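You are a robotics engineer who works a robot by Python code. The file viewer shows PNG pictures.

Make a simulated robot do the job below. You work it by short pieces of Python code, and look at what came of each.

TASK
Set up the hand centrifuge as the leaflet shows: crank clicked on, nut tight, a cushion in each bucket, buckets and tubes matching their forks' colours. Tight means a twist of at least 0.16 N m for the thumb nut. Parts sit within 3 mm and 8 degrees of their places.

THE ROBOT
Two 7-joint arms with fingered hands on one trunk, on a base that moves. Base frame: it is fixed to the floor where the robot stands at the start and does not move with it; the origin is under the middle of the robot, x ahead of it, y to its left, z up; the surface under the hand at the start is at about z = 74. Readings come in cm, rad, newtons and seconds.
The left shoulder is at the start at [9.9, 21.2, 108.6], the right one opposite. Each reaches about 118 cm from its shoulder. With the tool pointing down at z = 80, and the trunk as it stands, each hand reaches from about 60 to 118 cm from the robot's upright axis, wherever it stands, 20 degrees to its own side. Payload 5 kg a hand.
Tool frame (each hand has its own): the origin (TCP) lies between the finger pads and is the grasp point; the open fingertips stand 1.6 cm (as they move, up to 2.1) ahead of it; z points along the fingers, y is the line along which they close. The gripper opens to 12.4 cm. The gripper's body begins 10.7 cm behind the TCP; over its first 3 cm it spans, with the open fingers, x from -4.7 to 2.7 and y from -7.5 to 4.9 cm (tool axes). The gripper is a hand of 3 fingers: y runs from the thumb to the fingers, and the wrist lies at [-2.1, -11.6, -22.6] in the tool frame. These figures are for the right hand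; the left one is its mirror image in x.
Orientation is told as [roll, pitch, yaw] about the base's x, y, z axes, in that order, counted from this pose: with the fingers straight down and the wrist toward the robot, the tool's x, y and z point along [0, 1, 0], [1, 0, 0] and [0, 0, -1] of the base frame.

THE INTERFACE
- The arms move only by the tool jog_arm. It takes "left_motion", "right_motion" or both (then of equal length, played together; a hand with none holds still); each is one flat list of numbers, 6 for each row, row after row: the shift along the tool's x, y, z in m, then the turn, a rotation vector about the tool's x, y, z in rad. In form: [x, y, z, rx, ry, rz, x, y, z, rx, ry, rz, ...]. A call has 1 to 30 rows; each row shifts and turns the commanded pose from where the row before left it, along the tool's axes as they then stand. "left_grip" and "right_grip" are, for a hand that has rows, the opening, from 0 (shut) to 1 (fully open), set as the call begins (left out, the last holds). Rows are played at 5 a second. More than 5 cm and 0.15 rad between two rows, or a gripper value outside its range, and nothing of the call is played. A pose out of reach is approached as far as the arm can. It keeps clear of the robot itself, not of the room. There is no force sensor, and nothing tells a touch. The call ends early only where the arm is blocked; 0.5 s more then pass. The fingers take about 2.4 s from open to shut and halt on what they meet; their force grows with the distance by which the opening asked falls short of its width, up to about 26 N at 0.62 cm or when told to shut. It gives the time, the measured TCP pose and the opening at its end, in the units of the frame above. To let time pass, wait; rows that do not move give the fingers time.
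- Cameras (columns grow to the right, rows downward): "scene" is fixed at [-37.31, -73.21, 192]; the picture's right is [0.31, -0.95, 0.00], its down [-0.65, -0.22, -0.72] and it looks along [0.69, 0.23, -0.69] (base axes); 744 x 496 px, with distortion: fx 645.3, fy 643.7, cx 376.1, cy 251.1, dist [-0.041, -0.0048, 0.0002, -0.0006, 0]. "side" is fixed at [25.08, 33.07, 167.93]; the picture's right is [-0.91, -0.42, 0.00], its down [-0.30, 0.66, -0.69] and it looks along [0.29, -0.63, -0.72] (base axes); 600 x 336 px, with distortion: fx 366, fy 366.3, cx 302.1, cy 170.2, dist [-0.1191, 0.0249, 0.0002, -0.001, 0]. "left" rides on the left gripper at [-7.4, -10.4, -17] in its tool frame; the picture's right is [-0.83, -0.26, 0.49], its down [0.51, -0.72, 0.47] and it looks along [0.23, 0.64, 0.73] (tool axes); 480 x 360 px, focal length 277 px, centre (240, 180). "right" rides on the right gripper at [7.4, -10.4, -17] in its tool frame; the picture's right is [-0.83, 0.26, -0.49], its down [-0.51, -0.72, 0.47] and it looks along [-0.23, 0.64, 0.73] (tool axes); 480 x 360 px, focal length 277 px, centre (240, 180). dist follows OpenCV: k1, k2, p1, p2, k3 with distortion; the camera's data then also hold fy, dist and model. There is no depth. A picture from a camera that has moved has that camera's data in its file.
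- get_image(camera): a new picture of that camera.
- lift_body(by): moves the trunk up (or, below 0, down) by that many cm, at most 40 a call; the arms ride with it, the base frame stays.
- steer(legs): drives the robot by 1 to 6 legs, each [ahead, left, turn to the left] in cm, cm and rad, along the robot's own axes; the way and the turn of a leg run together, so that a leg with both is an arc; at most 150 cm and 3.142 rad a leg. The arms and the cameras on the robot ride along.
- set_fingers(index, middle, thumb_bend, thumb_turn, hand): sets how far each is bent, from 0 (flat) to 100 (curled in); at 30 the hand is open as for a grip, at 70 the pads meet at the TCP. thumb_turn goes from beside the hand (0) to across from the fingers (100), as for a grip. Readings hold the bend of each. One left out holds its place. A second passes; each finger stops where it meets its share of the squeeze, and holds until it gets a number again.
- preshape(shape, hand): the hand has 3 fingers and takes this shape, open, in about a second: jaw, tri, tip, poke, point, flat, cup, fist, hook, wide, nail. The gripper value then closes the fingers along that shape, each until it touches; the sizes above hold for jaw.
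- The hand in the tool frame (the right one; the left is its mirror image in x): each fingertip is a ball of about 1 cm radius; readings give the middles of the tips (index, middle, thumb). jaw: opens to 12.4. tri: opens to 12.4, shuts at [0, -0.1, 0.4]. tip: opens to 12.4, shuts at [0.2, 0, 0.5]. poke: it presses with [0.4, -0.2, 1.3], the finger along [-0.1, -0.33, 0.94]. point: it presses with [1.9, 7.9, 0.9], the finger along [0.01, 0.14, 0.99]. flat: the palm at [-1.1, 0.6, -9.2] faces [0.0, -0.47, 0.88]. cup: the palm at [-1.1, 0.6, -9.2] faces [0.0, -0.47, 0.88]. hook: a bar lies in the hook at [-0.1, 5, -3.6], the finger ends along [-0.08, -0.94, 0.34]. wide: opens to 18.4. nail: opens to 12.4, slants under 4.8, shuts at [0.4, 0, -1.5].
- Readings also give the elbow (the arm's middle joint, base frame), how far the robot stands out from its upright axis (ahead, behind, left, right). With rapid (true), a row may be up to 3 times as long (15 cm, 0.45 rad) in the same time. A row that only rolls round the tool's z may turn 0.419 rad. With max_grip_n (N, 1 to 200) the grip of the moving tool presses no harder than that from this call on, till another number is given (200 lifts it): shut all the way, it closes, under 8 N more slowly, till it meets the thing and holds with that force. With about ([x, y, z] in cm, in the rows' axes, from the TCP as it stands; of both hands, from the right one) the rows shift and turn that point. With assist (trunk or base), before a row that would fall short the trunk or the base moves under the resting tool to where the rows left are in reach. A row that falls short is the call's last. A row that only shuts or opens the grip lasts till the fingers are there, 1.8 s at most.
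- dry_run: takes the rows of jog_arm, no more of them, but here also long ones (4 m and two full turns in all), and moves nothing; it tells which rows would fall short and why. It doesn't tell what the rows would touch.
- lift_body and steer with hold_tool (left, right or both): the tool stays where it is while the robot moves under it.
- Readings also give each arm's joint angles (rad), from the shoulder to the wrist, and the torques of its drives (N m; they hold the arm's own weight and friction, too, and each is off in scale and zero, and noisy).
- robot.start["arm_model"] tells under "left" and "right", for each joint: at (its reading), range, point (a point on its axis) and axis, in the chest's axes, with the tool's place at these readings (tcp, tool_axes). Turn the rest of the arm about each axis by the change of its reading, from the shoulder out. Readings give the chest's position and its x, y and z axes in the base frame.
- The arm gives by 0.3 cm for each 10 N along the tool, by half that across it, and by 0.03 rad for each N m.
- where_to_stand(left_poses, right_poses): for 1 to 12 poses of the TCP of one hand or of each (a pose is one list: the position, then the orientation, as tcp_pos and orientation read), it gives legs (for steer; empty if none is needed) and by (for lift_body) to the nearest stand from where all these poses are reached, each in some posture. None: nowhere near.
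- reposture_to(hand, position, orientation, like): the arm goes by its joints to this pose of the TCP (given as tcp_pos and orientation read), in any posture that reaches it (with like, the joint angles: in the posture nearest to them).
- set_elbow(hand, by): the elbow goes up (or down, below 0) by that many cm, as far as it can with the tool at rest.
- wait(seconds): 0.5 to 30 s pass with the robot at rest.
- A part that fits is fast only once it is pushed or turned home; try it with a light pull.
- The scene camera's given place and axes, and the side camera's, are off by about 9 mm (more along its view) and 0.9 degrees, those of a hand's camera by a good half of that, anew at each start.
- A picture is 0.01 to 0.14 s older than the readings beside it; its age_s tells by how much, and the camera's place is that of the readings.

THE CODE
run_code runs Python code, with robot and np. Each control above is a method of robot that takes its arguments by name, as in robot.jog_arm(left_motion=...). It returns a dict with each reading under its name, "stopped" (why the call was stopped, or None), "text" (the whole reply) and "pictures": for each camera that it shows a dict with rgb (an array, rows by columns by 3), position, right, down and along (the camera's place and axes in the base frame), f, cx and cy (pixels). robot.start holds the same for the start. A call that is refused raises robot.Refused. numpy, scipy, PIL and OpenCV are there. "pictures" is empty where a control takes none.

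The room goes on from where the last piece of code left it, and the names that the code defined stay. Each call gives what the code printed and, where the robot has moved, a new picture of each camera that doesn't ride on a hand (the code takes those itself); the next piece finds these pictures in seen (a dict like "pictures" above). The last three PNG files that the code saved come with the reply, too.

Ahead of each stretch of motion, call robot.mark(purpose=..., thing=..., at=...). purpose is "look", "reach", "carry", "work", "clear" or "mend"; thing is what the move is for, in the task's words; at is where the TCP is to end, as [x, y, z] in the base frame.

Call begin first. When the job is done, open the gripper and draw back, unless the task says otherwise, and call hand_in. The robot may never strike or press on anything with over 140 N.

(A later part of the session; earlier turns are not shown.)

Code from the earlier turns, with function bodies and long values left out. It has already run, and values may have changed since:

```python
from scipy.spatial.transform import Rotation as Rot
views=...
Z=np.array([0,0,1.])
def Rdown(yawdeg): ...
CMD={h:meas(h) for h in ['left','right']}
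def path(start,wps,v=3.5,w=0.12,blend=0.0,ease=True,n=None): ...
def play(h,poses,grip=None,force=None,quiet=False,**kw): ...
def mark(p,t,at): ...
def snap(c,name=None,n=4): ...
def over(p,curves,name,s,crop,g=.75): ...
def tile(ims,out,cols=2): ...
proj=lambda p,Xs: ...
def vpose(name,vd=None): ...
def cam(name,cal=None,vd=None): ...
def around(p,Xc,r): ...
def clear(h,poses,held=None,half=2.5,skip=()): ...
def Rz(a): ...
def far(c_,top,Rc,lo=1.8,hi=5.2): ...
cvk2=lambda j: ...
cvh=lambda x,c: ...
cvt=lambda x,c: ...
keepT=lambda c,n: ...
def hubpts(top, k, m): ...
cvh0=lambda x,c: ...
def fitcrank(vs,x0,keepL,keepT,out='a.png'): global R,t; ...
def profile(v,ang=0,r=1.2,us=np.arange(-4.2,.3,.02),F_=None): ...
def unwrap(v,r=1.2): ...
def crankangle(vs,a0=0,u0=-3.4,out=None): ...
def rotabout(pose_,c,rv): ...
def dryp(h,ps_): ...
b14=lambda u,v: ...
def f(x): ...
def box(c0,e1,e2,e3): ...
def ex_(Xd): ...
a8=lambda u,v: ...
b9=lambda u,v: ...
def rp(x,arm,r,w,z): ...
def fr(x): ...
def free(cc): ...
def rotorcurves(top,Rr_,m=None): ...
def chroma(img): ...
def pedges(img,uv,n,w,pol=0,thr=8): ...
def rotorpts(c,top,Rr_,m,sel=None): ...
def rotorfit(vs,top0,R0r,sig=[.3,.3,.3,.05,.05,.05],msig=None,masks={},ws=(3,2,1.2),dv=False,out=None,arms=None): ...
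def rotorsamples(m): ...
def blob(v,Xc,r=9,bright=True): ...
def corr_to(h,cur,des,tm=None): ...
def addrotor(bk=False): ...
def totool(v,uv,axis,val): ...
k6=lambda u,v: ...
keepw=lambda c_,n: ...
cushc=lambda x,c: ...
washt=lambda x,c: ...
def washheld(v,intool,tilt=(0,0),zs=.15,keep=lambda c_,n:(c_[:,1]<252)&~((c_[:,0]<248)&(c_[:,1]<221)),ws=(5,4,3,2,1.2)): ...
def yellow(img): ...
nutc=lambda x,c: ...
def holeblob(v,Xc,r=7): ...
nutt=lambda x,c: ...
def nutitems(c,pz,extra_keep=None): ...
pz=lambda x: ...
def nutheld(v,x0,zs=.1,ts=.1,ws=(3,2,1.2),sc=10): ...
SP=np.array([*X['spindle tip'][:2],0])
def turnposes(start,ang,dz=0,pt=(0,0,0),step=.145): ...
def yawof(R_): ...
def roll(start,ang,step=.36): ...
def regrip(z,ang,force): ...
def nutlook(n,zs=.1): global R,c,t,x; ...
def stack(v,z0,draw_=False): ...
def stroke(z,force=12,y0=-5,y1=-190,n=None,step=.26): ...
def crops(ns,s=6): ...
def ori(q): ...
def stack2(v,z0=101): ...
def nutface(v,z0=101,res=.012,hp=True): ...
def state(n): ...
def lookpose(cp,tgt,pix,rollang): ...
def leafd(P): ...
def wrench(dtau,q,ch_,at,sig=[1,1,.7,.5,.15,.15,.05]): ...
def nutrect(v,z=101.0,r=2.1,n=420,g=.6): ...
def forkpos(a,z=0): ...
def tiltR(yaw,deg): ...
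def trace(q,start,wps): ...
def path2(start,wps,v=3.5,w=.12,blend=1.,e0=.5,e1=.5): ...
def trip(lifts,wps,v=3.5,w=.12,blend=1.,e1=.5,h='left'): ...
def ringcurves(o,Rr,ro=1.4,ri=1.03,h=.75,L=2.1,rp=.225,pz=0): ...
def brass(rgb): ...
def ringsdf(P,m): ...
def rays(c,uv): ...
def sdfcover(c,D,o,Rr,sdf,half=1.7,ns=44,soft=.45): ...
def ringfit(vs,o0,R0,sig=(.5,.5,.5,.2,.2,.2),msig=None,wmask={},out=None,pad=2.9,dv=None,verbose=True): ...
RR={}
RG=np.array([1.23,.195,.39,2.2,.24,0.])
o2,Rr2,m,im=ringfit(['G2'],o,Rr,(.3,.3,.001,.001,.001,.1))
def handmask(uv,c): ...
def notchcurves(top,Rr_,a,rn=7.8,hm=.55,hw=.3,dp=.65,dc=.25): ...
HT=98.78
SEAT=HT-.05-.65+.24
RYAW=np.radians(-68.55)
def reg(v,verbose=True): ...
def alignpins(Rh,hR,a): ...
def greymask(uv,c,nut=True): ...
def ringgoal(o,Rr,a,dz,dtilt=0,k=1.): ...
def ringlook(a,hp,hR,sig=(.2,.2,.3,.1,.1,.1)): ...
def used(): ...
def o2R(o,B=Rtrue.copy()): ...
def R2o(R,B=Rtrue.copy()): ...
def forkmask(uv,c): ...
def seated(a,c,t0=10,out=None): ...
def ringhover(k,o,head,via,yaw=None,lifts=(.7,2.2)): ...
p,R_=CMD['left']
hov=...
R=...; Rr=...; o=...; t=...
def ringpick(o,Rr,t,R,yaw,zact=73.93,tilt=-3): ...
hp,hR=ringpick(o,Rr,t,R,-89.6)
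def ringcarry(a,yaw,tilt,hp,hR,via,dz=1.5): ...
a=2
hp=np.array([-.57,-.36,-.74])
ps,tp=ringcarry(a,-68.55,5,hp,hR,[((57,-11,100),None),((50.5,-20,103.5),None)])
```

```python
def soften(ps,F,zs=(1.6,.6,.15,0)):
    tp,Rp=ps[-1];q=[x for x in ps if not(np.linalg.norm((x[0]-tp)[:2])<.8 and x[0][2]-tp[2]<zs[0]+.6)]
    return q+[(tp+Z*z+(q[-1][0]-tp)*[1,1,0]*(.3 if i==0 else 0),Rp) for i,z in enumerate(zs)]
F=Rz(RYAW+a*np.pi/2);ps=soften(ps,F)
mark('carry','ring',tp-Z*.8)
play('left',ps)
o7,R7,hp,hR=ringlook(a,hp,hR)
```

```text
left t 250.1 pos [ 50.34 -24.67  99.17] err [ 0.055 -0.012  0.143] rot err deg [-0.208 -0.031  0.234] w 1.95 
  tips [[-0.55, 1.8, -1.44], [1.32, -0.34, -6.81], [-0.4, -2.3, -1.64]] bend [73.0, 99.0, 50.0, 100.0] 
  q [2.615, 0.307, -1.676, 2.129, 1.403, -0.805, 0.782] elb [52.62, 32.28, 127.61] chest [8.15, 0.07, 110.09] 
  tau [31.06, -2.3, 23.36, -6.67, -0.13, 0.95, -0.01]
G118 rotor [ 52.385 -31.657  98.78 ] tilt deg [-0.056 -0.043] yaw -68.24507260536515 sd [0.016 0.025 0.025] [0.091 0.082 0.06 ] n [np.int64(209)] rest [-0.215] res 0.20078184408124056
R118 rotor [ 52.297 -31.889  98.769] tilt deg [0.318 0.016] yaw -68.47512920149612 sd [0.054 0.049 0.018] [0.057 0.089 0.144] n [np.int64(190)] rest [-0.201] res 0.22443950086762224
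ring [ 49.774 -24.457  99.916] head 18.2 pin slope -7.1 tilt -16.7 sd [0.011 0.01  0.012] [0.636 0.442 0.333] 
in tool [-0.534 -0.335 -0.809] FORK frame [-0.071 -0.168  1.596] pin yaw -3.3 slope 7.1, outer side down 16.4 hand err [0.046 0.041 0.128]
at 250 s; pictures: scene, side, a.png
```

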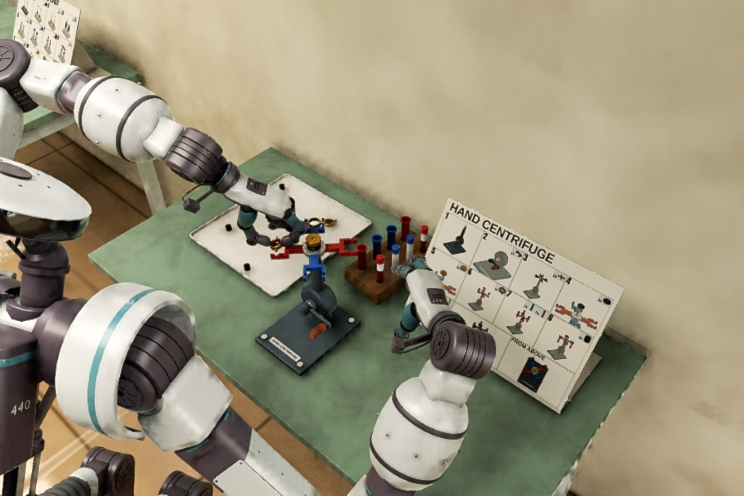

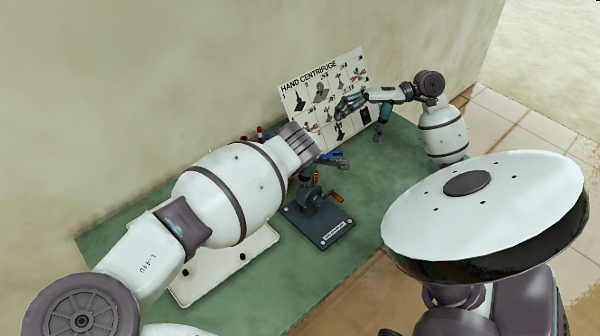

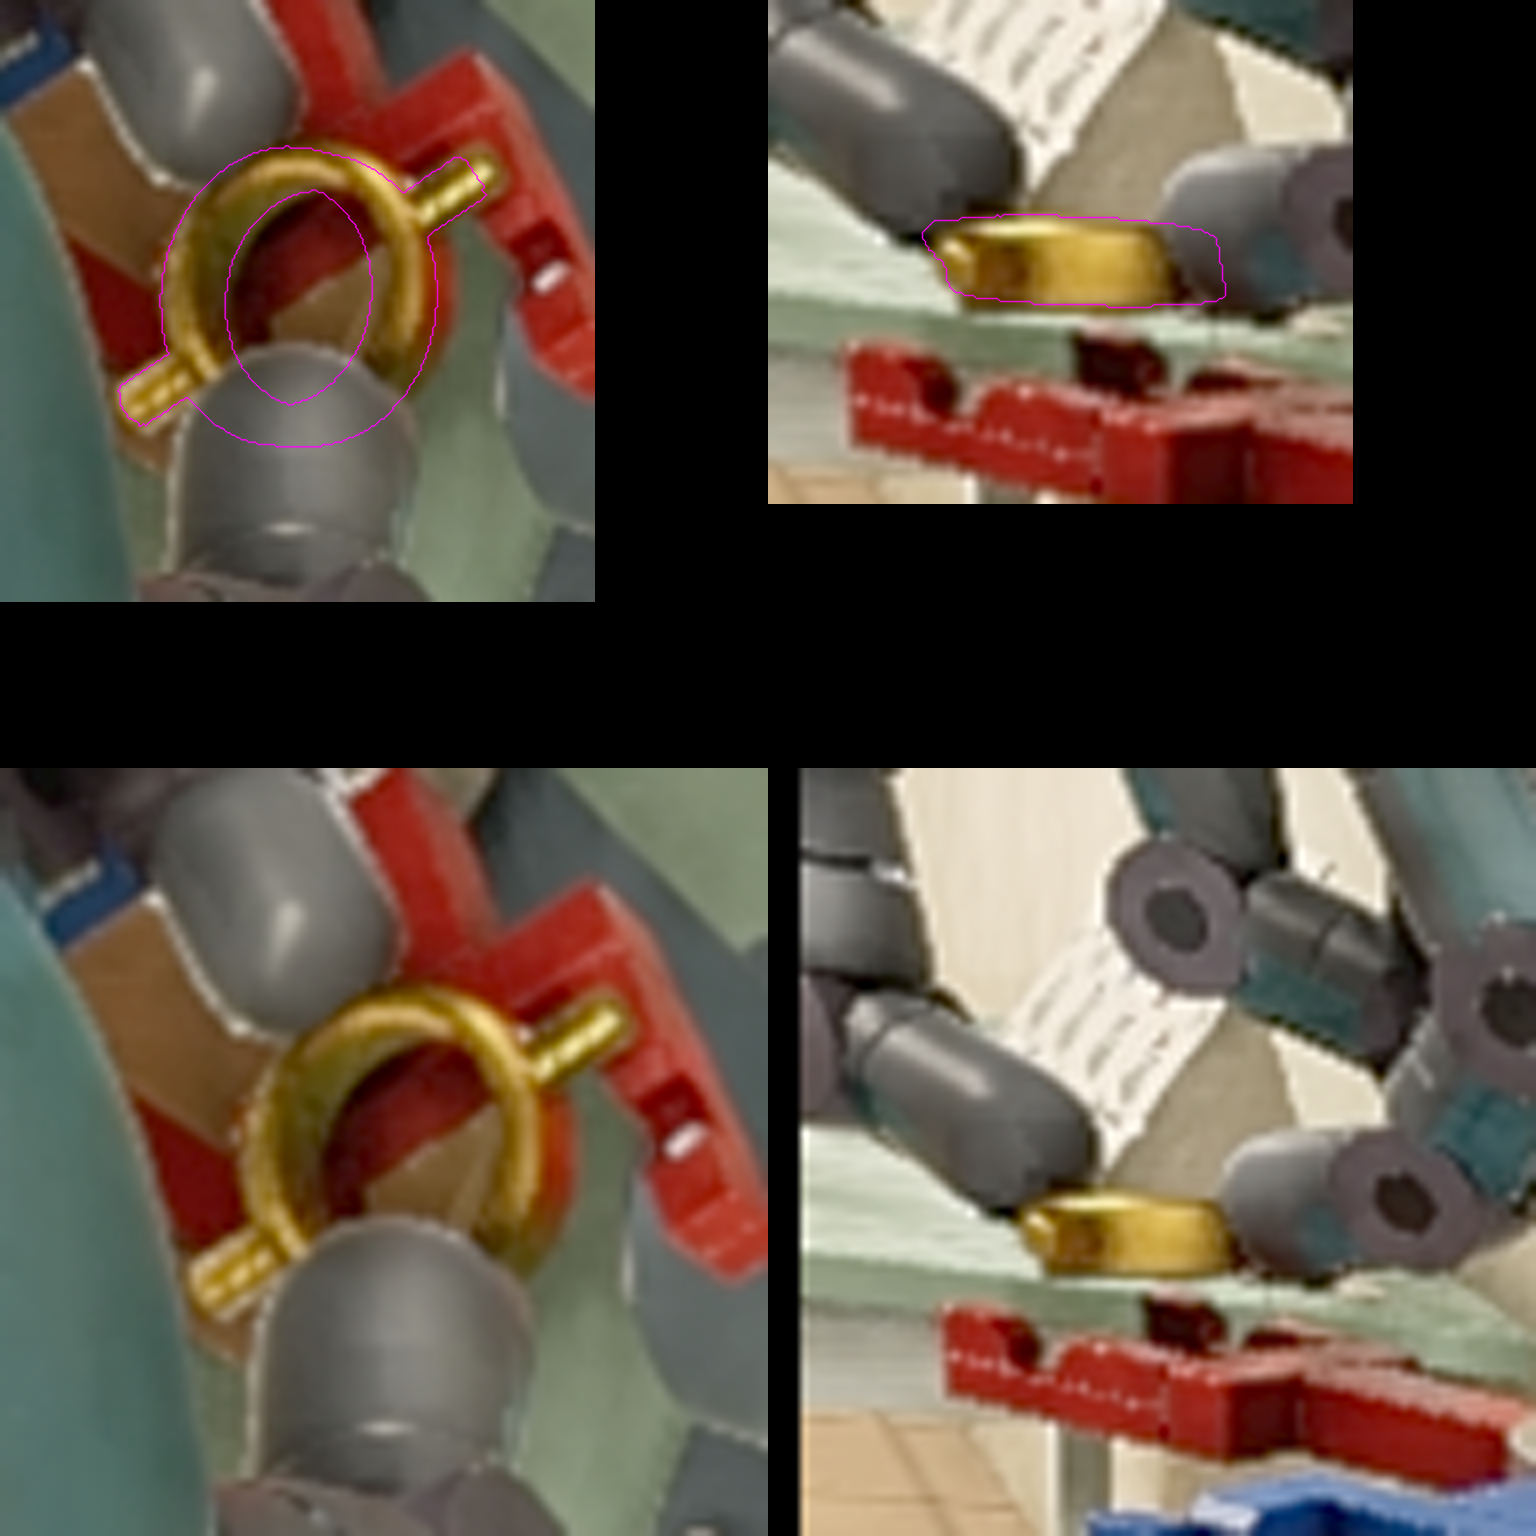

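```python
print([k for k in list(views)[-6:]])
vlift=list(views)[-3]
def inhand(v,Rr0):
    t,R=vpose(v);o4,R4,m,im=ringfit([v],t+R@[-.55,-.35,-.75],R@Rr0,(.15,.15,.02,.3,.3,.2),wmask={0:greymask},verbose=False)
    h=R.T@(o4-t);cpos=R.T@(cam(v)['position']-t);return h,R.T@R4,cpos
def ringcheck(a,h,hR,cpos,n):
    cL,(t,R)=reg('G%d'%n,False);cR,_=reg('R%d'%n,False);F=Rz(RYAW+a*np.pi/2)
    d=R@(h-cpos);d/=np.linalg.norm(d);o=t+R@h;Rr=R@hR
    # depth along the left ray from the right picture
    ex=np.cross(d,Z);ex/=np.linalg.norm(ex)
    best_=None
    uvb=proj(cR,o);xx,yy=np.meshgrid(np.arange(-24,25),np.arange(-14,15));uv=np.c_[xx.ravel(),yy.ravel()]+np.round(uvb[0]).astype(int);uv=uv[(uv>=0).all(1)]
    D=rays(cR,uv);w=forkmask(uv,cR);y=brass(cR['rgb'])[uv[:,1],uv[:,0]]
    ss=np.arange(-.6,.61,.04);cs=[(w*np.abs(sdfcover(cR,D,o+d*s,Rr,lambda P:ringsdf(P,RG))-y)).sum() for s in ss];s=ss[int(np.argmin(cs))];o=o+d*s
    e=F.T@Rr[:,0];e*=np.sign(e[1]);n_=F.T@Rr[:,2]
    print('in tool',R.T@(o-t),'FORK frame',F.T@(o-forkpos(a,SEAT)),'pin yaw %.1f slope %.1f, outer side down %.1f'%(np.degrees(-e[0]),np.degrees(e[2]),np.degrees(np.arcsin(n_[0]))),'hand err',vpose('G%d'%n)[0]-CMD['left'][0])
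    cv=ringcurves(o,Rr,1.425,1.04,.7,2.2,.24)
    tile([over(cL,cv,None,10,around(cL,o,38),g=.6),over(cR,cv+notchcurves(SP+Z*HT,Rz(RYAW),a),None,12,around(cR,o-Z*.5,32),g=.6)],'a.png');return o,Rr
IH=inhand(vlift,hR);print(IH[0])
o7,R7=ringcheck(a,*IH,118)
```

```text
['G9', 'R13', 'G116', 'G117', 'G118', 'R118']
[-0.593 -0.388 -0.733]
in tool [-0.606 -0.408 -0.765] FORK frame [-0.    -0.1    1.544] pin yaw -1.1 slope 1.3, outer side down 20.8 hand err [0.046 0.041 0.128]
at 250 s; pictures: a.png
```

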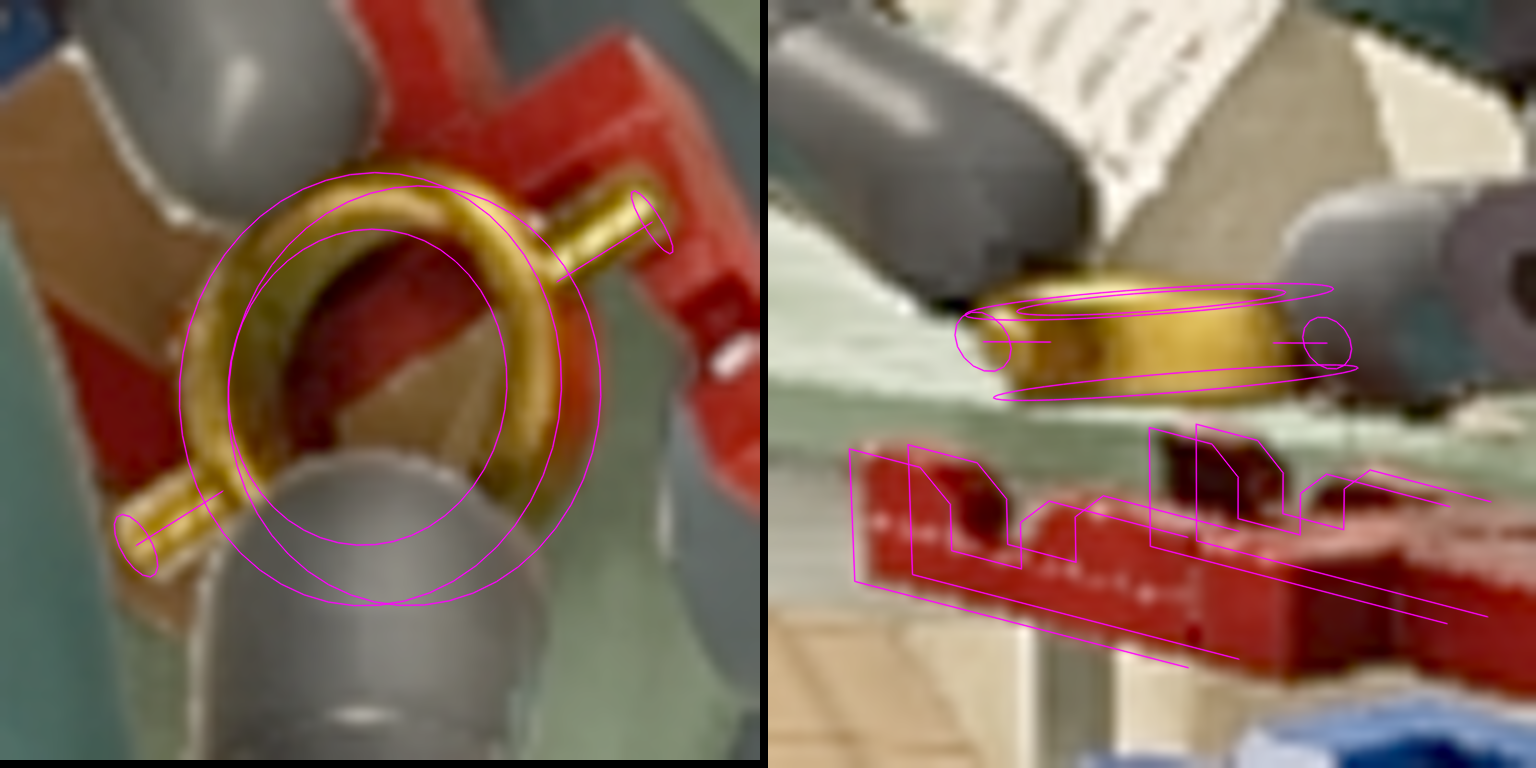

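```python
def ringdown(a,off,dz=.78):
    F=Rz(RYAW+a*np.pi/2);p,R_=CMD['left'];d=F@(np.array([0,0,dz])-off)
    play('left',[(p+d*[.7,.7,.25],R_),(p+d*[1,1,.65],R_),(p+d,R_)])
    n=len(views);snap('left','G%d'%n,n=6);snap('right','R%d'%n,n=10);return n
n=ringdown(a,np.array([-.05,-.12,1.55]))
o7,R7=ringcheck(a,*IH,n)
```

```text
left t 250.9 pos [ 50.24 -24.52  98.31] err [0.085 0.135 0.053] rot err deg [-0.208 -0.031  0.234] w 1.95 
  tips [[-0.55, 1.8, -1.44], [1.32, -0.34, -6.81], [-0.4, -2.3, -1.64]] bend [73.0, 99.0, 50.0, 100.0] 
  q [2.604, 0.305, -1.682, 2.138, 1.379, -0.803, 0.799] elb [53.06, 31.88, 127.2] chest [8.14, 0.07, 110.09] 
  tau [30.39, -2.84, 24.58, -6.79, -0.22, 1.11, 0.08]
in tool [-0.58  -0.369 -0.701] FORK frame [0.121 0.012 0.74 ] pin yaw -0.9 slope 1.2, outer side down 20.7 hand err [0.055 0.125 0.086]
at 251 s; pictures: scene, side, a.png
```

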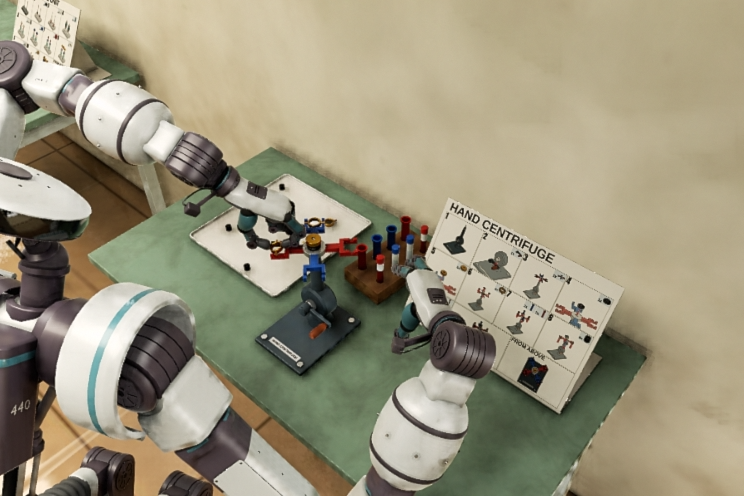

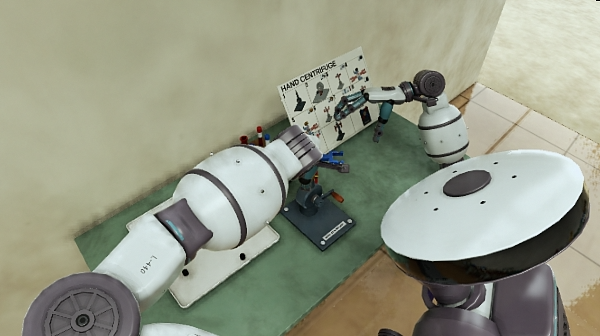

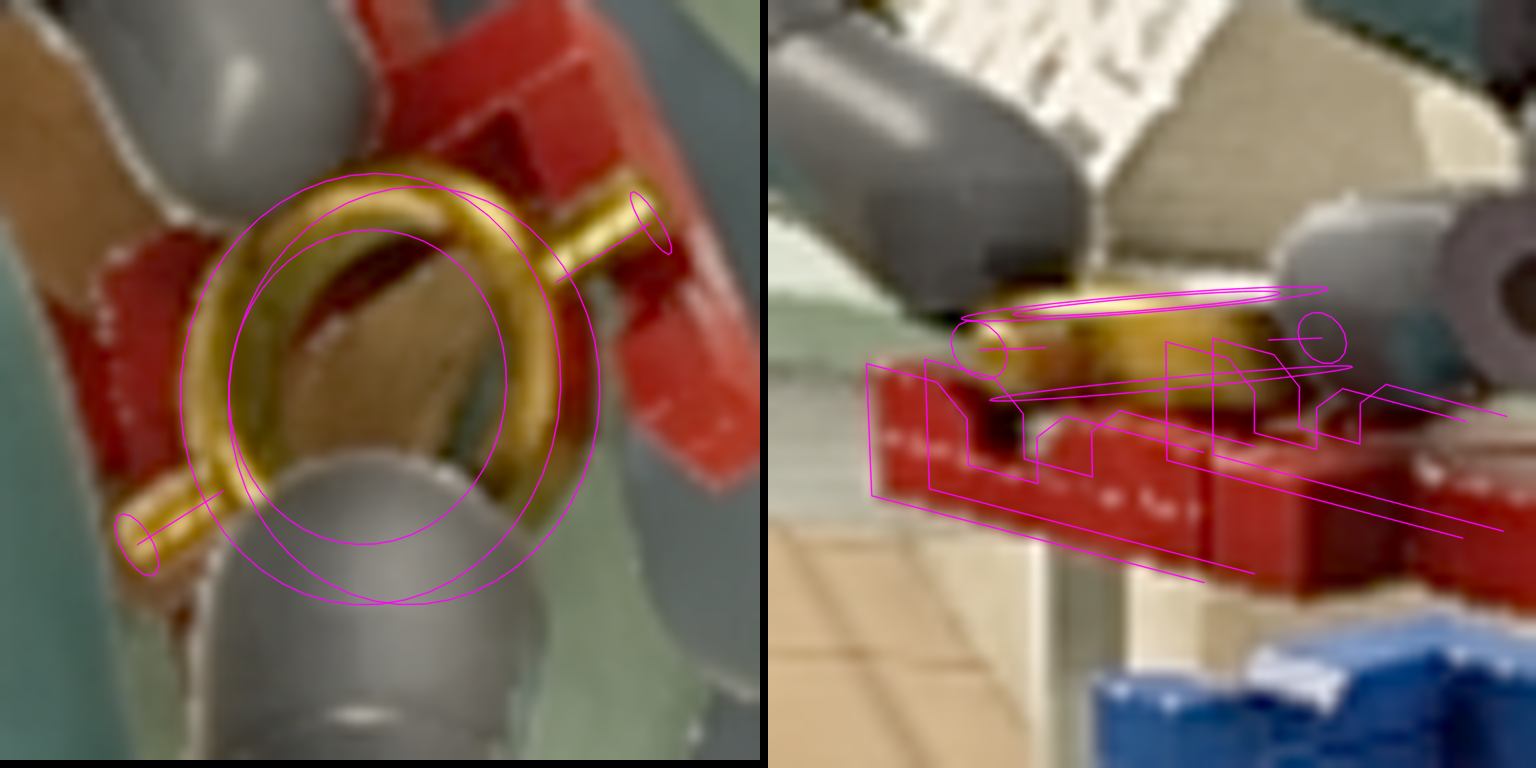

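```python
def ringlet(a,dz=-.08,op=3.2):
    p,R_=CMD['left'];mark('clear','ring',p+Z*2)
    play('left',[(p+Z*dz,R_)]*3,grip=op/12.4,force=200);return ringsee(a,15)
def ringsee(a,t0):
    n=len(views);snap('left','G%d'%n,n=6);snap('right','R%d'%n,n=10)
    cL,(t,R)=reg('G%d'%n);cR,_=reg('R%d'%n,False);o=forkpos(a,SEAT);F=Rz(RYAW+a*np.pi/2)
    im=seated(a,cL,t0)
    tile(im+[over(cL,[],None,8,around(cL,o,48),g=.6),over(cR,[],None,12,around(cR,o+Z*.5,32),g=.6),over(cR,ringcurves(o,F@Rz(-np.pi/2),1.425,1.04,.78,2.2,.24),None,12,around(cR,o+Z*.5,32),g=.6)],'a.png');return t,R
t,R=ringlet(a)
```

```text
left t 252.5 pos [ 50.32 -24.56  98.19] err [0.165 0.095 0.013] rot err deg [-0.208 -0.031  0.234] w 3.1 
  tips [[-0.43, 2.65, -1.37], [1.3, -0.45, -5.7], [-0.4, -2.69, -1.59]] bend [71.0, 93.0, 50.0, 100.0] 
  q [2.602, 0.305, -1.682, 2.138, 1.375, -0.803, 0.801] elb [52.75, 32.05, 126.88] chest [8.13, 0.07, 110.09] 
  tau [31.88, -3.12, 23.67, -6.71, -0.23, 1.05, 0.11]
G122 rotor [ 52.493 -31.665  98.745] tilt deg [0.079 0.307] yaw -68.20624112109222 sd [0.019 0.032 0.031] [0.142 0.095 0.08 ] n [np.int64(184)] rest [-0.207] res 0.19373939074904473
fork 2 offset [0.574 0.268 0.806] outer side down -9.7
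at 253 s; pictures: scene, side, a.png
```

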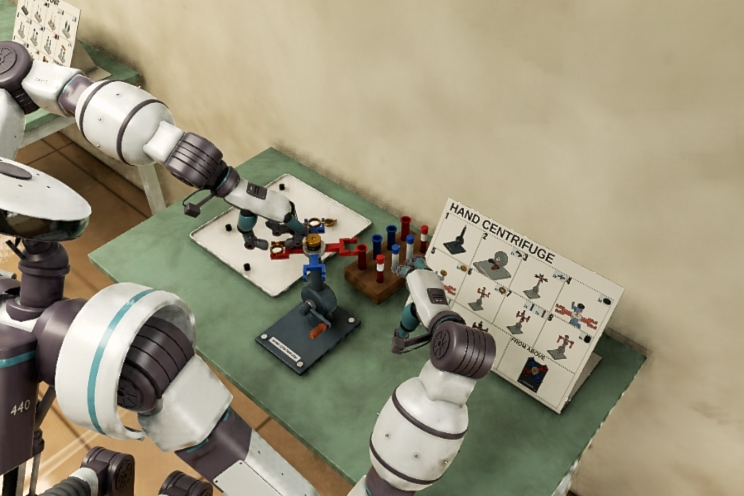

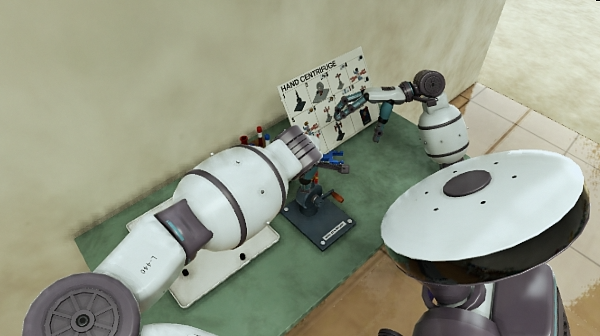

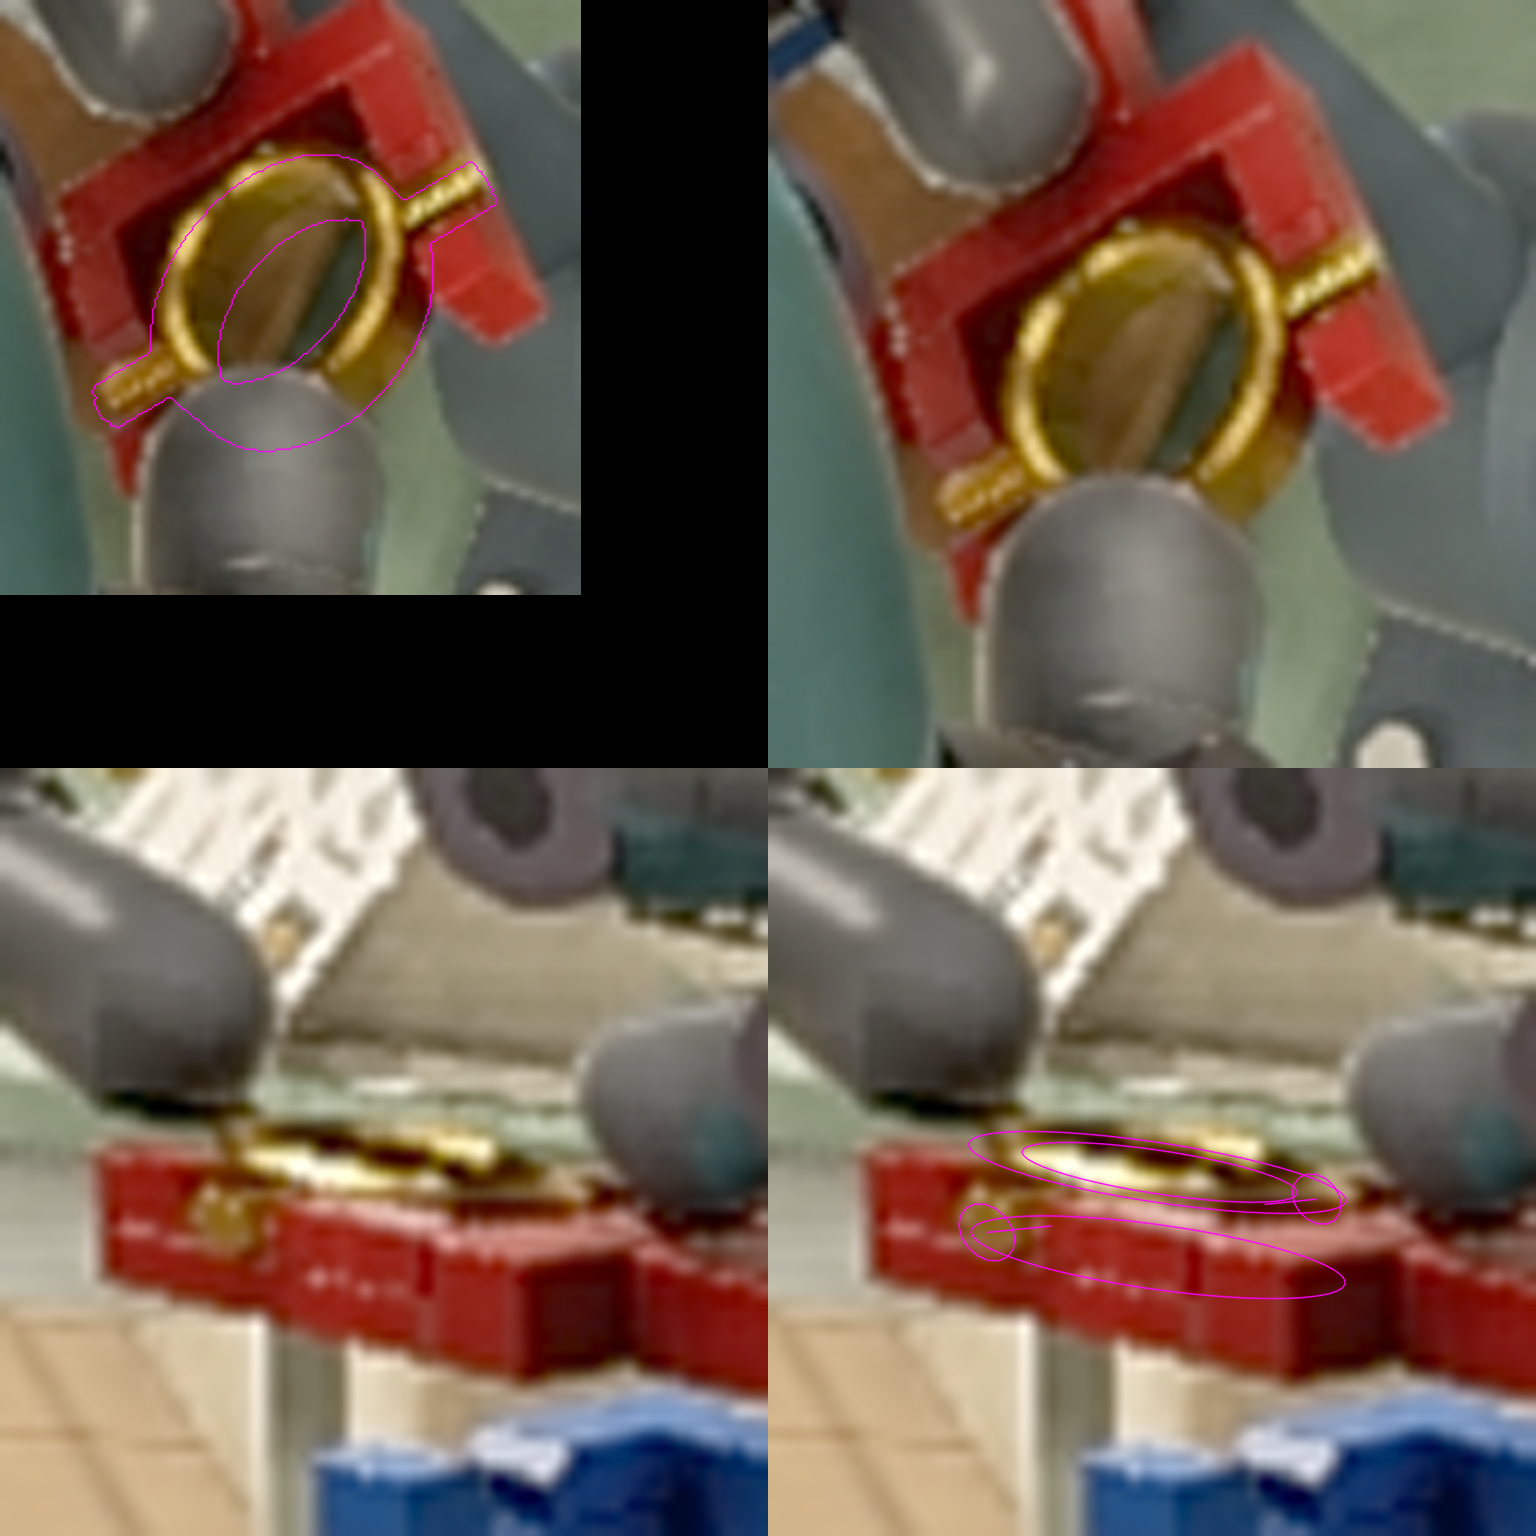

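```python
p,R_=CMD['left']
o0=np.array([74.94,-19.35,74.89]);Rr0=Rz(np.radians(57))
ps,hov=ringhover('ring4',o0,57,[(p+Z*3.5+[4,3,0],Rdown(-62)),(np.array([69,-15.5,97.]),Rdown(-42))],yaw=-33,lifts=(.7,2.3))
ps=soften(ps,None,(1.2,.3,0))
if dryp('left',ps):
    mark('reach','ring',hov-Z*2.8)
    play('left',ps,grip=3.9/12.4,force=200)
    v='G%d'%len(views);snap('left',v,n=6);snap('right','R14',n=10)
    o,Rr,m,im=ringfit([v],o0,Rr0,(.3,.3,.001,.001,.001,.1),wmask={0:greymask})
    t,R=vpose(v);print('ring in tool',R.T@(o-t),'pose err',t-hov)
    cR,_=reg('R14')
    tile([over(cam(v),[],None,2,(0,0,480,360))]+im+[over(cR,[],None,5,(0,60,192,160),g=.6)],'a.png')
```

```text
16 [((1.6, 1), ('hand', 'pr11')), ((1.7, 0), ('hand', 'bar2')), ((1.7, 0), ('hand', 'pr2-1')), ((1.7, 1), ('hand', 'bar1')), ((2.0, 0), ('hand', 'arm2')), ((2.3, 12), ('hand', 'table'))]
left t 256.2 pos [ 75.26 -19.15  76.76] err [ 0.074 -0.069  0.06 ] rot err deg [-0.256  0.236 -0.346] w 3.68 
  tips [[-0.4, 2.92, -1.41], [1.3, -0.45, -5.7], [-0.27, -3.08, -1.59]] bend [69.0, 93.0, 50.0, 100.0] 
  q [2.351, 0.244, -1.951, 1.705, 1.047, -0.848, 1.171] elb [56.9, 29.43, 114.37] chest [8.23, -0.06, 109.95] 
  tau [40.74, -4.71, 24.71, -2.85, -0.31, 0.43, 0.22]
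ring [ 74.811 -19.416  74.89 ] head 58.1 pin slope -0.0 tilt 0.0 sd [0.007 0.008 0.001] [0.058 0.058 0.542] 
ring in tool [-0.515 -0.178  1.847] pose err [0.065 0.005 0.034]
R14 rotor [ 52.379 -31.844  98.762] tilt deg [0.3   0.236] yaw -68.71206692835767 sd [0.052 0.048 0.018] [0.065 0.091 0.155] n [np.int64(203)] rest [-0.069] res 0.19985776418891843
at 256 s; pictures: scene, side, a.png
```

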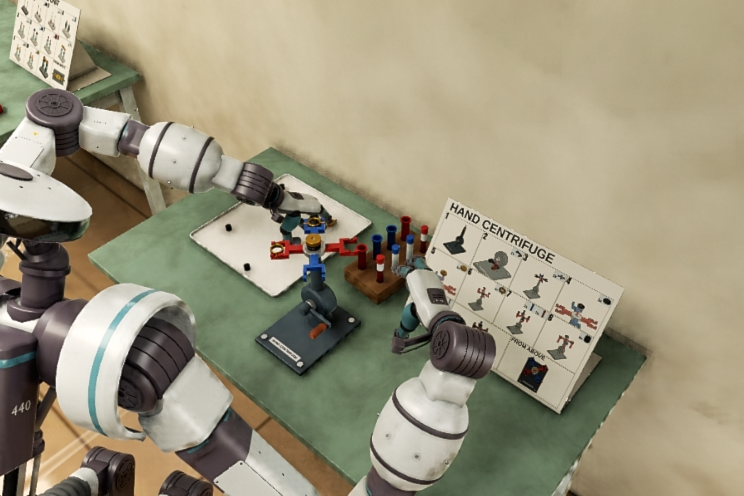

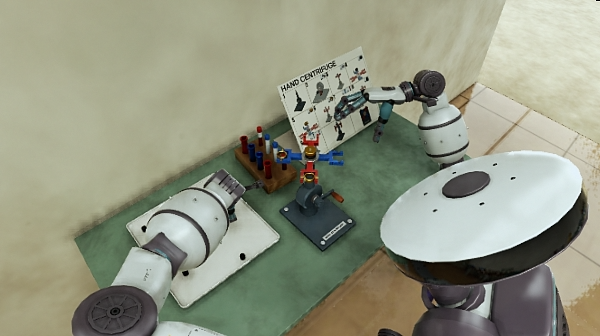

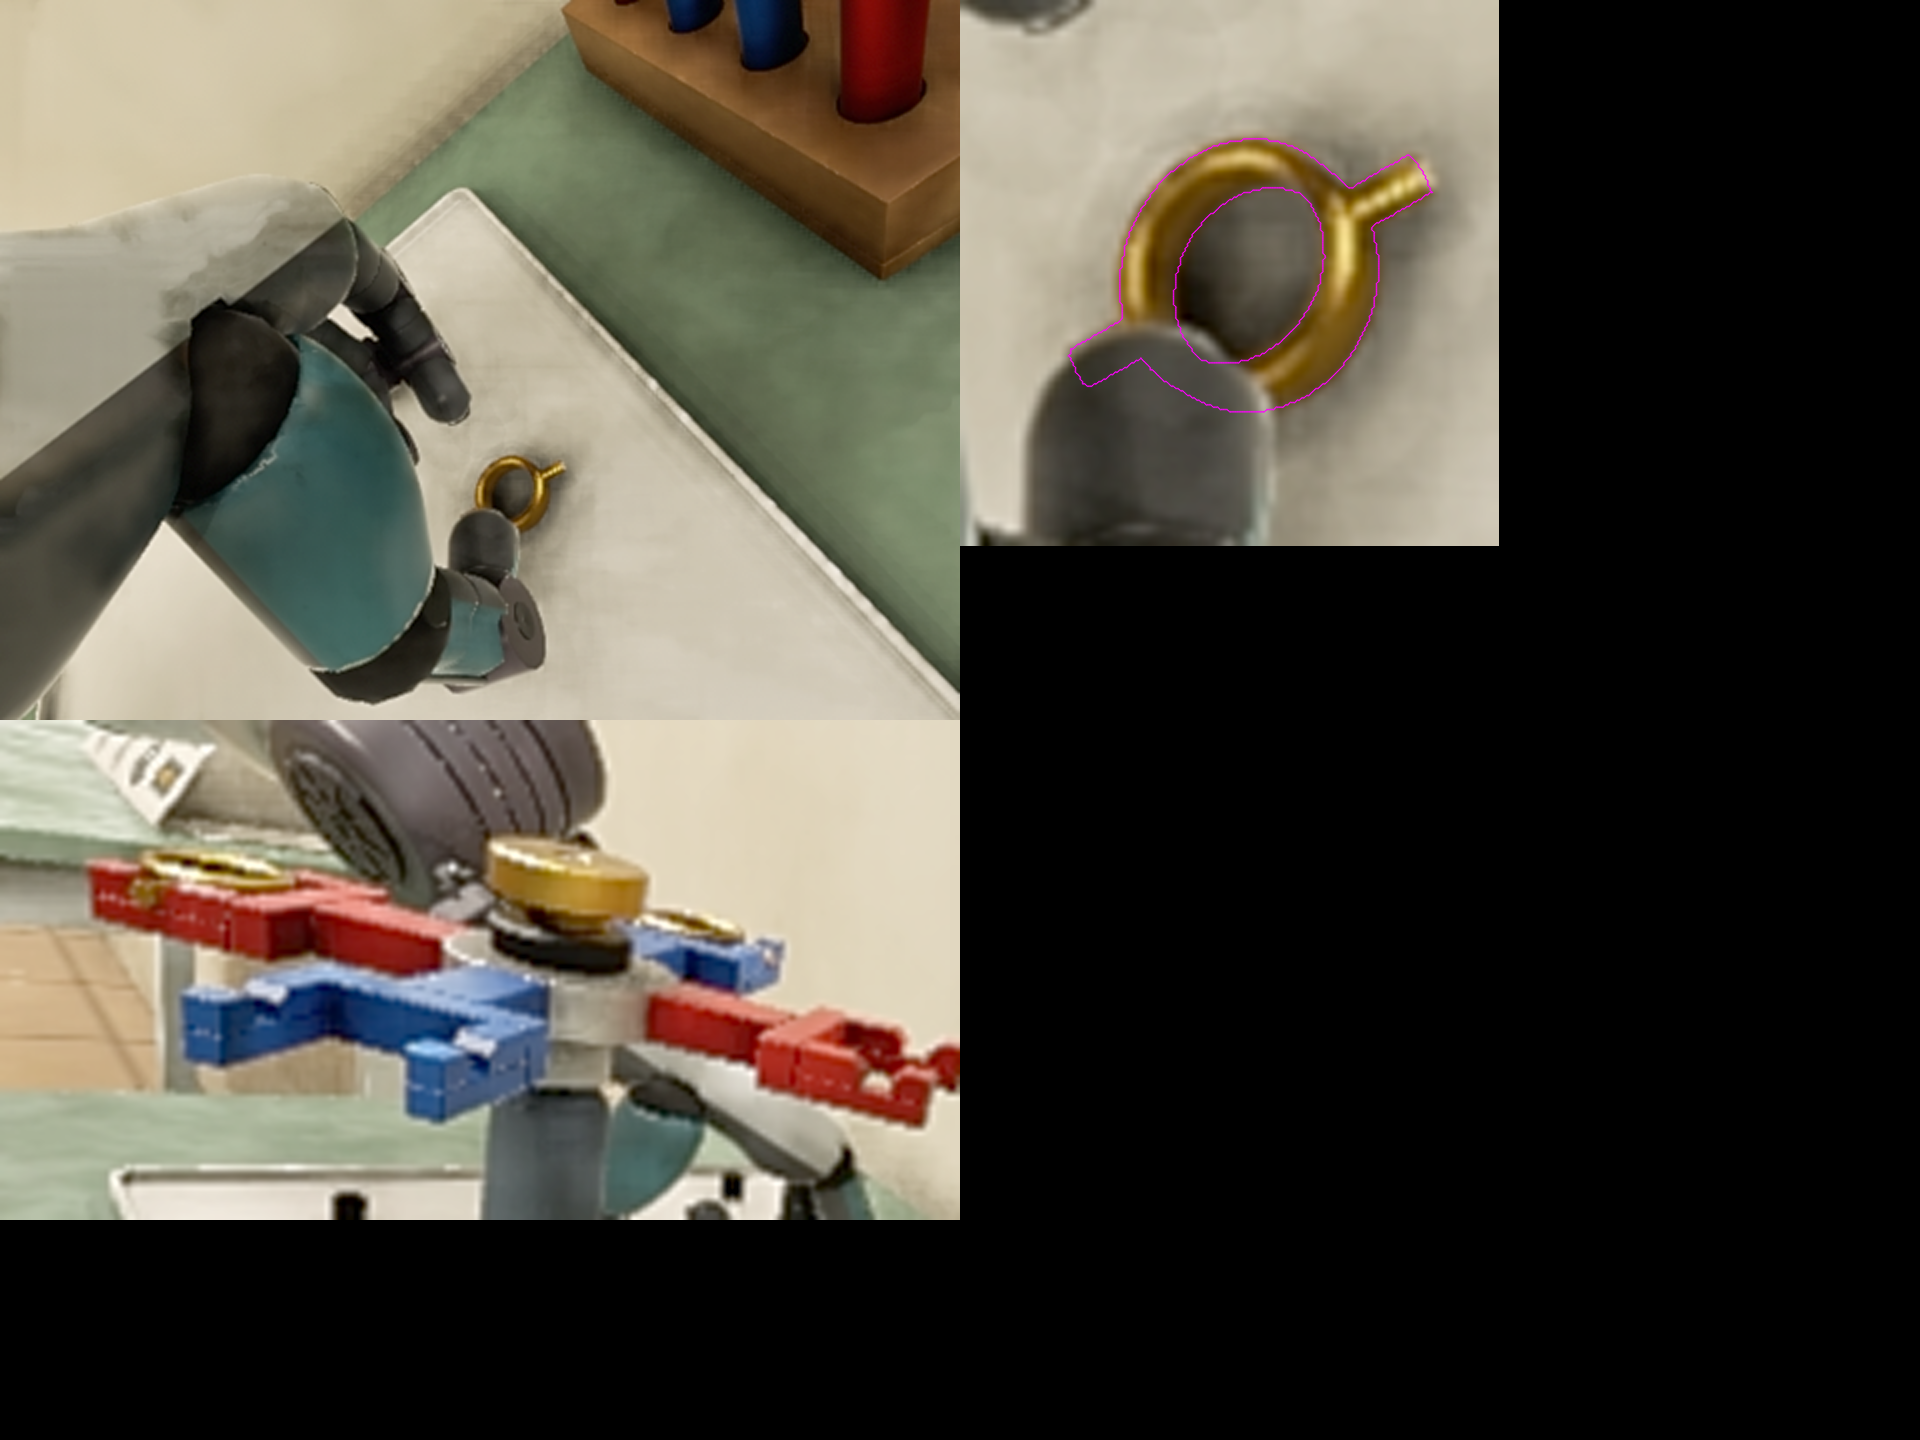

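```python
hp,hR=ringpick(o,Rr,t,R,-32.3)
vlift=list(views)[-1];IH=inhand(vlift,hR);print(IH[0],np.degrees(Rot.from_matrix(IH[1]).as_euler('xyz')))
```

```text
left t 257.5 pos [ 75.2  -19.12  74.18] err [0.217 0.025 0.224] rot err deg [-0.187  0.026 -0.121] w 3.69 
  tips [[-0.4, 2.78, -1.47], [1.3, -0.45, -5.7], [-0.27, -3.08, -1.59]] bend [70.0, 93.0, 50.0, 100.0] 
  q [2.323, 0.218, -1.972, 1.663, 1.079, -0.853, 1.155] elb [57.14, 28.33, 113.64] chest [8.26, 0.06, 110.13] 
  tau [39.66, -4.45, 25.01, -4.18, -0.38, 0.51, 0.39]
left t 259.6 pos [ 75.18 -19.12  74.13] err [0.197 0.025 0.234] rot err deg [-0.187  0.026 -0.006] w 2.21 
  tips [[-0.52, 2.05, -1.42], [1.36, -0.37, -6.81], [-0.26, -2.38, -1.55]] bend [72.0, 99.0, 50.0, 100.0] 
  q [2.321, 0.216, -1.972, 1.663, 1.079, -0.853, 1.155] elb [57.03, 28.18, 113.41] chest [8.26, 0.06, 110.13] 
  tau [40.06, -3.66, 24.6, -4.97, -0.21, 0.32, 0.07]
left t 260.8 pos [ 75.07 -19.15  76.77] err [ 0.087 -0.005  0.174] rot err deg [-0.187  0.026 -0.006] w 2.13 
  tips [[-0.5, 1.92, -1.49], [1.36, -0.37, -6.81], [-0.32, -2.27, -1.66]] bend [73.0, 99.0, 50.0, 100.0] 
  q [2.365, 0.222, -1.96, 1.679, 1.124, -0.867, 1.143] elb [57.14, 28.48, 114.75] chest [8.16, -0.03, 109.92] 
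  tau [40.18, -3.52, 24.2, -5.43, -0.39, 0.63, 0.07]
ring [ 74.481 -19.42   77.485] head 58.9 pin slope 0.9 tilt -9.5 sd [0.015 0.008 0.021] [0.891 0.602 0.367] 
in tool [-0.513 -0.279 -0.708]
[-0.536 -0.31  -0.764] [168.534   0.504  -1.012]
at 261 s; pictures: scene, side, a.png
```

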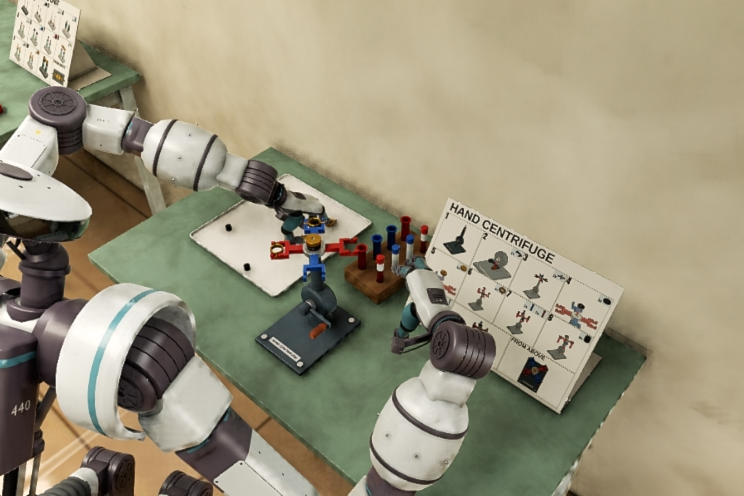

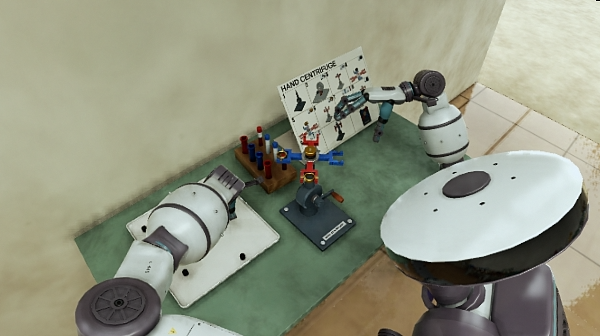

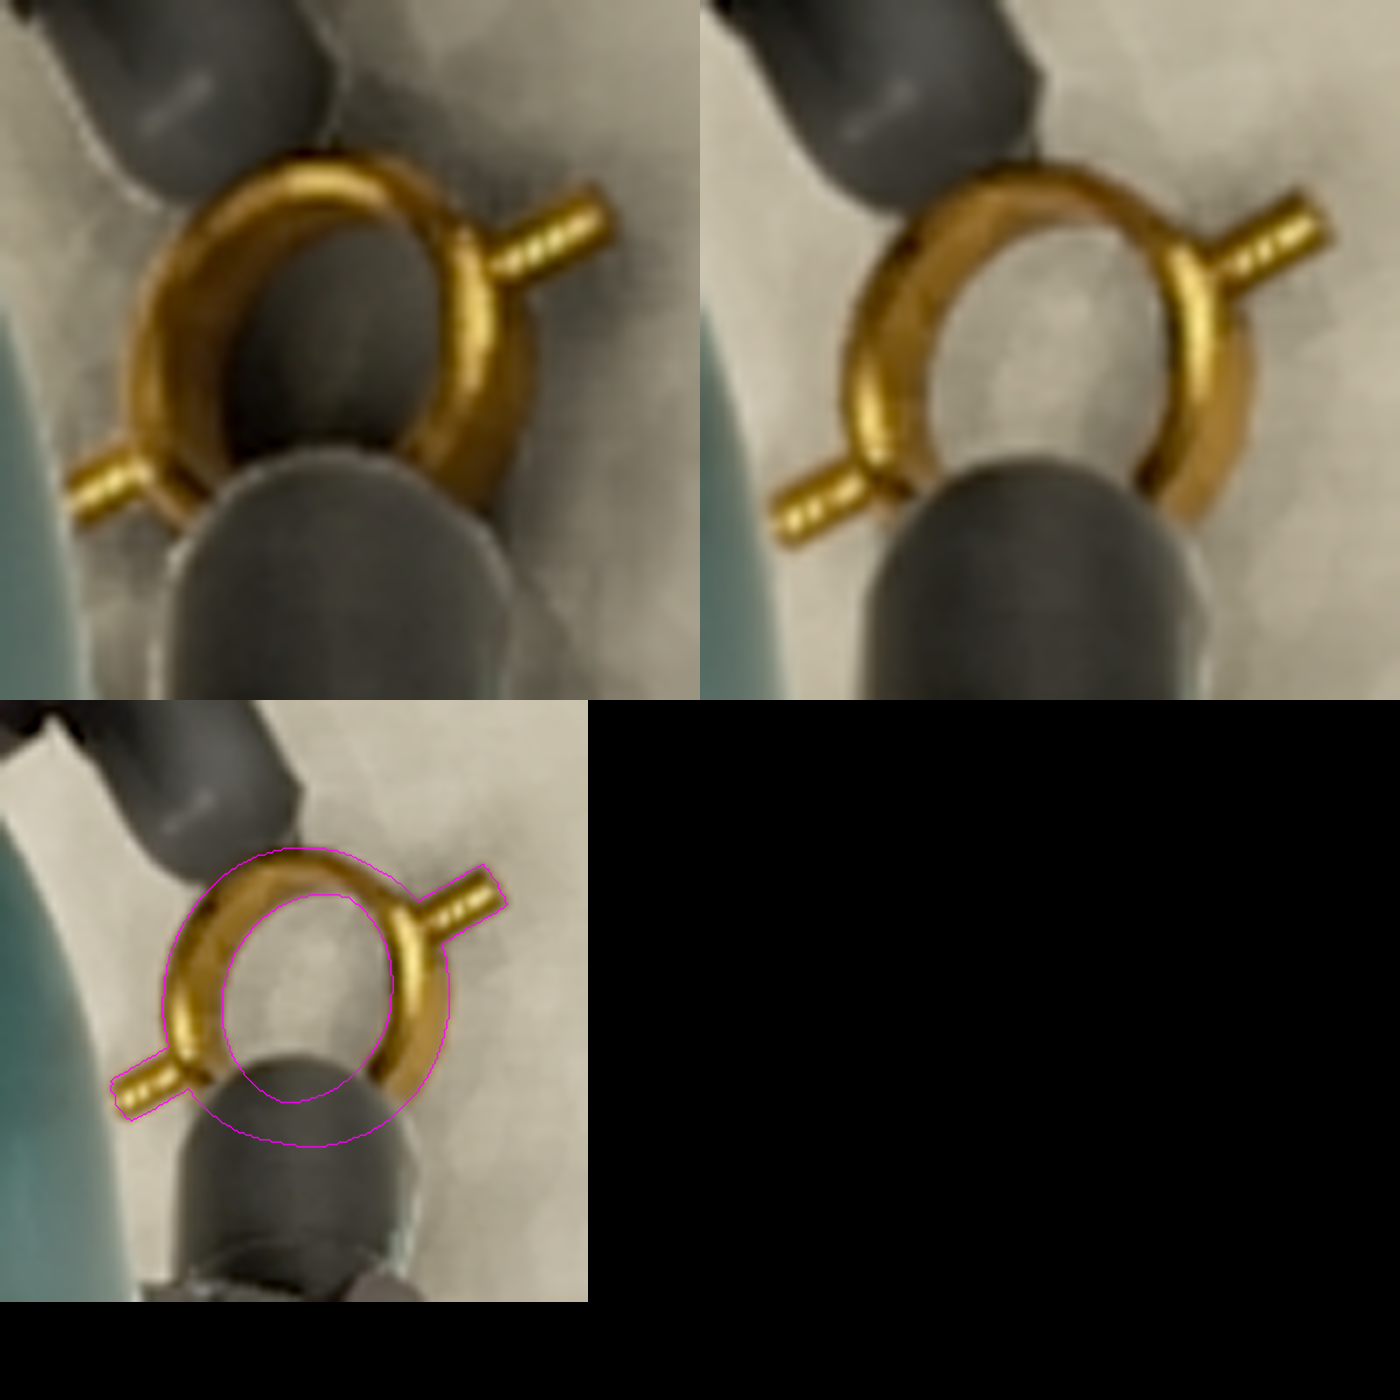

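```python
a=0;F=Rz(RYAW+a*np.pi/2)
ps,tp=ringcarry(a,-68.55,-14,IH[0],IH[1],[((72.5,-23,98),tiltR(-48,-7)),((63,-35.5,104.5),None)],dz=2.0)
ps=soften(ps,F)
ok=dryp('left',ps+[(tp-Z*2.,ps[-1][1])]);print(ok)
cl=clear('left',ps[:-4],held=[[*IH[0],2.2]],half=4)
if ok and cl[0][0][0]>1.2:
    mark('carry','ring',tp-Z*2)
    play('left',ps)
    n=len(views);snap('left','G%d'%n,n=6);snap('right','R%d'%n,n=10)
    o7,R7=ringcheck(a,*IH,n)
    cR,_=reg('R%d'%n,False);over(cR,[],'b.png',8,(90,50,230,170),g=.6)
```

```text
[ 55.83  -38.896  99.396] [-0.013  0.244 -1.215] 19 [((1.8, 0), ('hand', 'table')), ((2.2, 0), ('held', 'table')), ((3.3, 15), ('held', 'pr01')), ((3.7, 15), ('held', 'bar0')), ((3.9, 11), ('held', 'pr1-1')), ((4.0, 15), ('hand', 'pr01'))]
[[-1.1  8.4  4.5]
 [-0.3  5.8  4.5]
 [ 0.1  3.4  4. ]
 [ 0.3  1.1  2.9]
 [ 0.1 -0.   0.8]
 [ 0.   0.   0. ]]
True
left t 265.5 pos [ 55.86 -38.98  99.46] err [ 0.03  -0.084  0.064] rot err deg [-0.319  0.344  0.028] w 2.08 
  tips [[-0.5, 1.92, -1.49], [1.28, -0.41, -6.85], [-0.35, -2.31, -1.51]] bend [73.0, 100.0, 50.0, 100.0] 
  q [2.538, -0.122, -1.585, 1.487, 1.759, -1.166, 0.429] elb [54.19, 11.64, 124.37] chest [8.23, -0.07, 109.9] 
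  tau [35.02, 3.16, 24.17, -7.41, 0.08, 0.93, -0.04]
in tool [-0.523 -0.291 -0.732] FORK frame [0.088 0.139 1.854] pin yaw 0.0 slope -0.2, outer side down 2.8 hand err [ 0.076 -0.012  0.082]
at 265 s; pictures: scene, side, a.png, b.png
```

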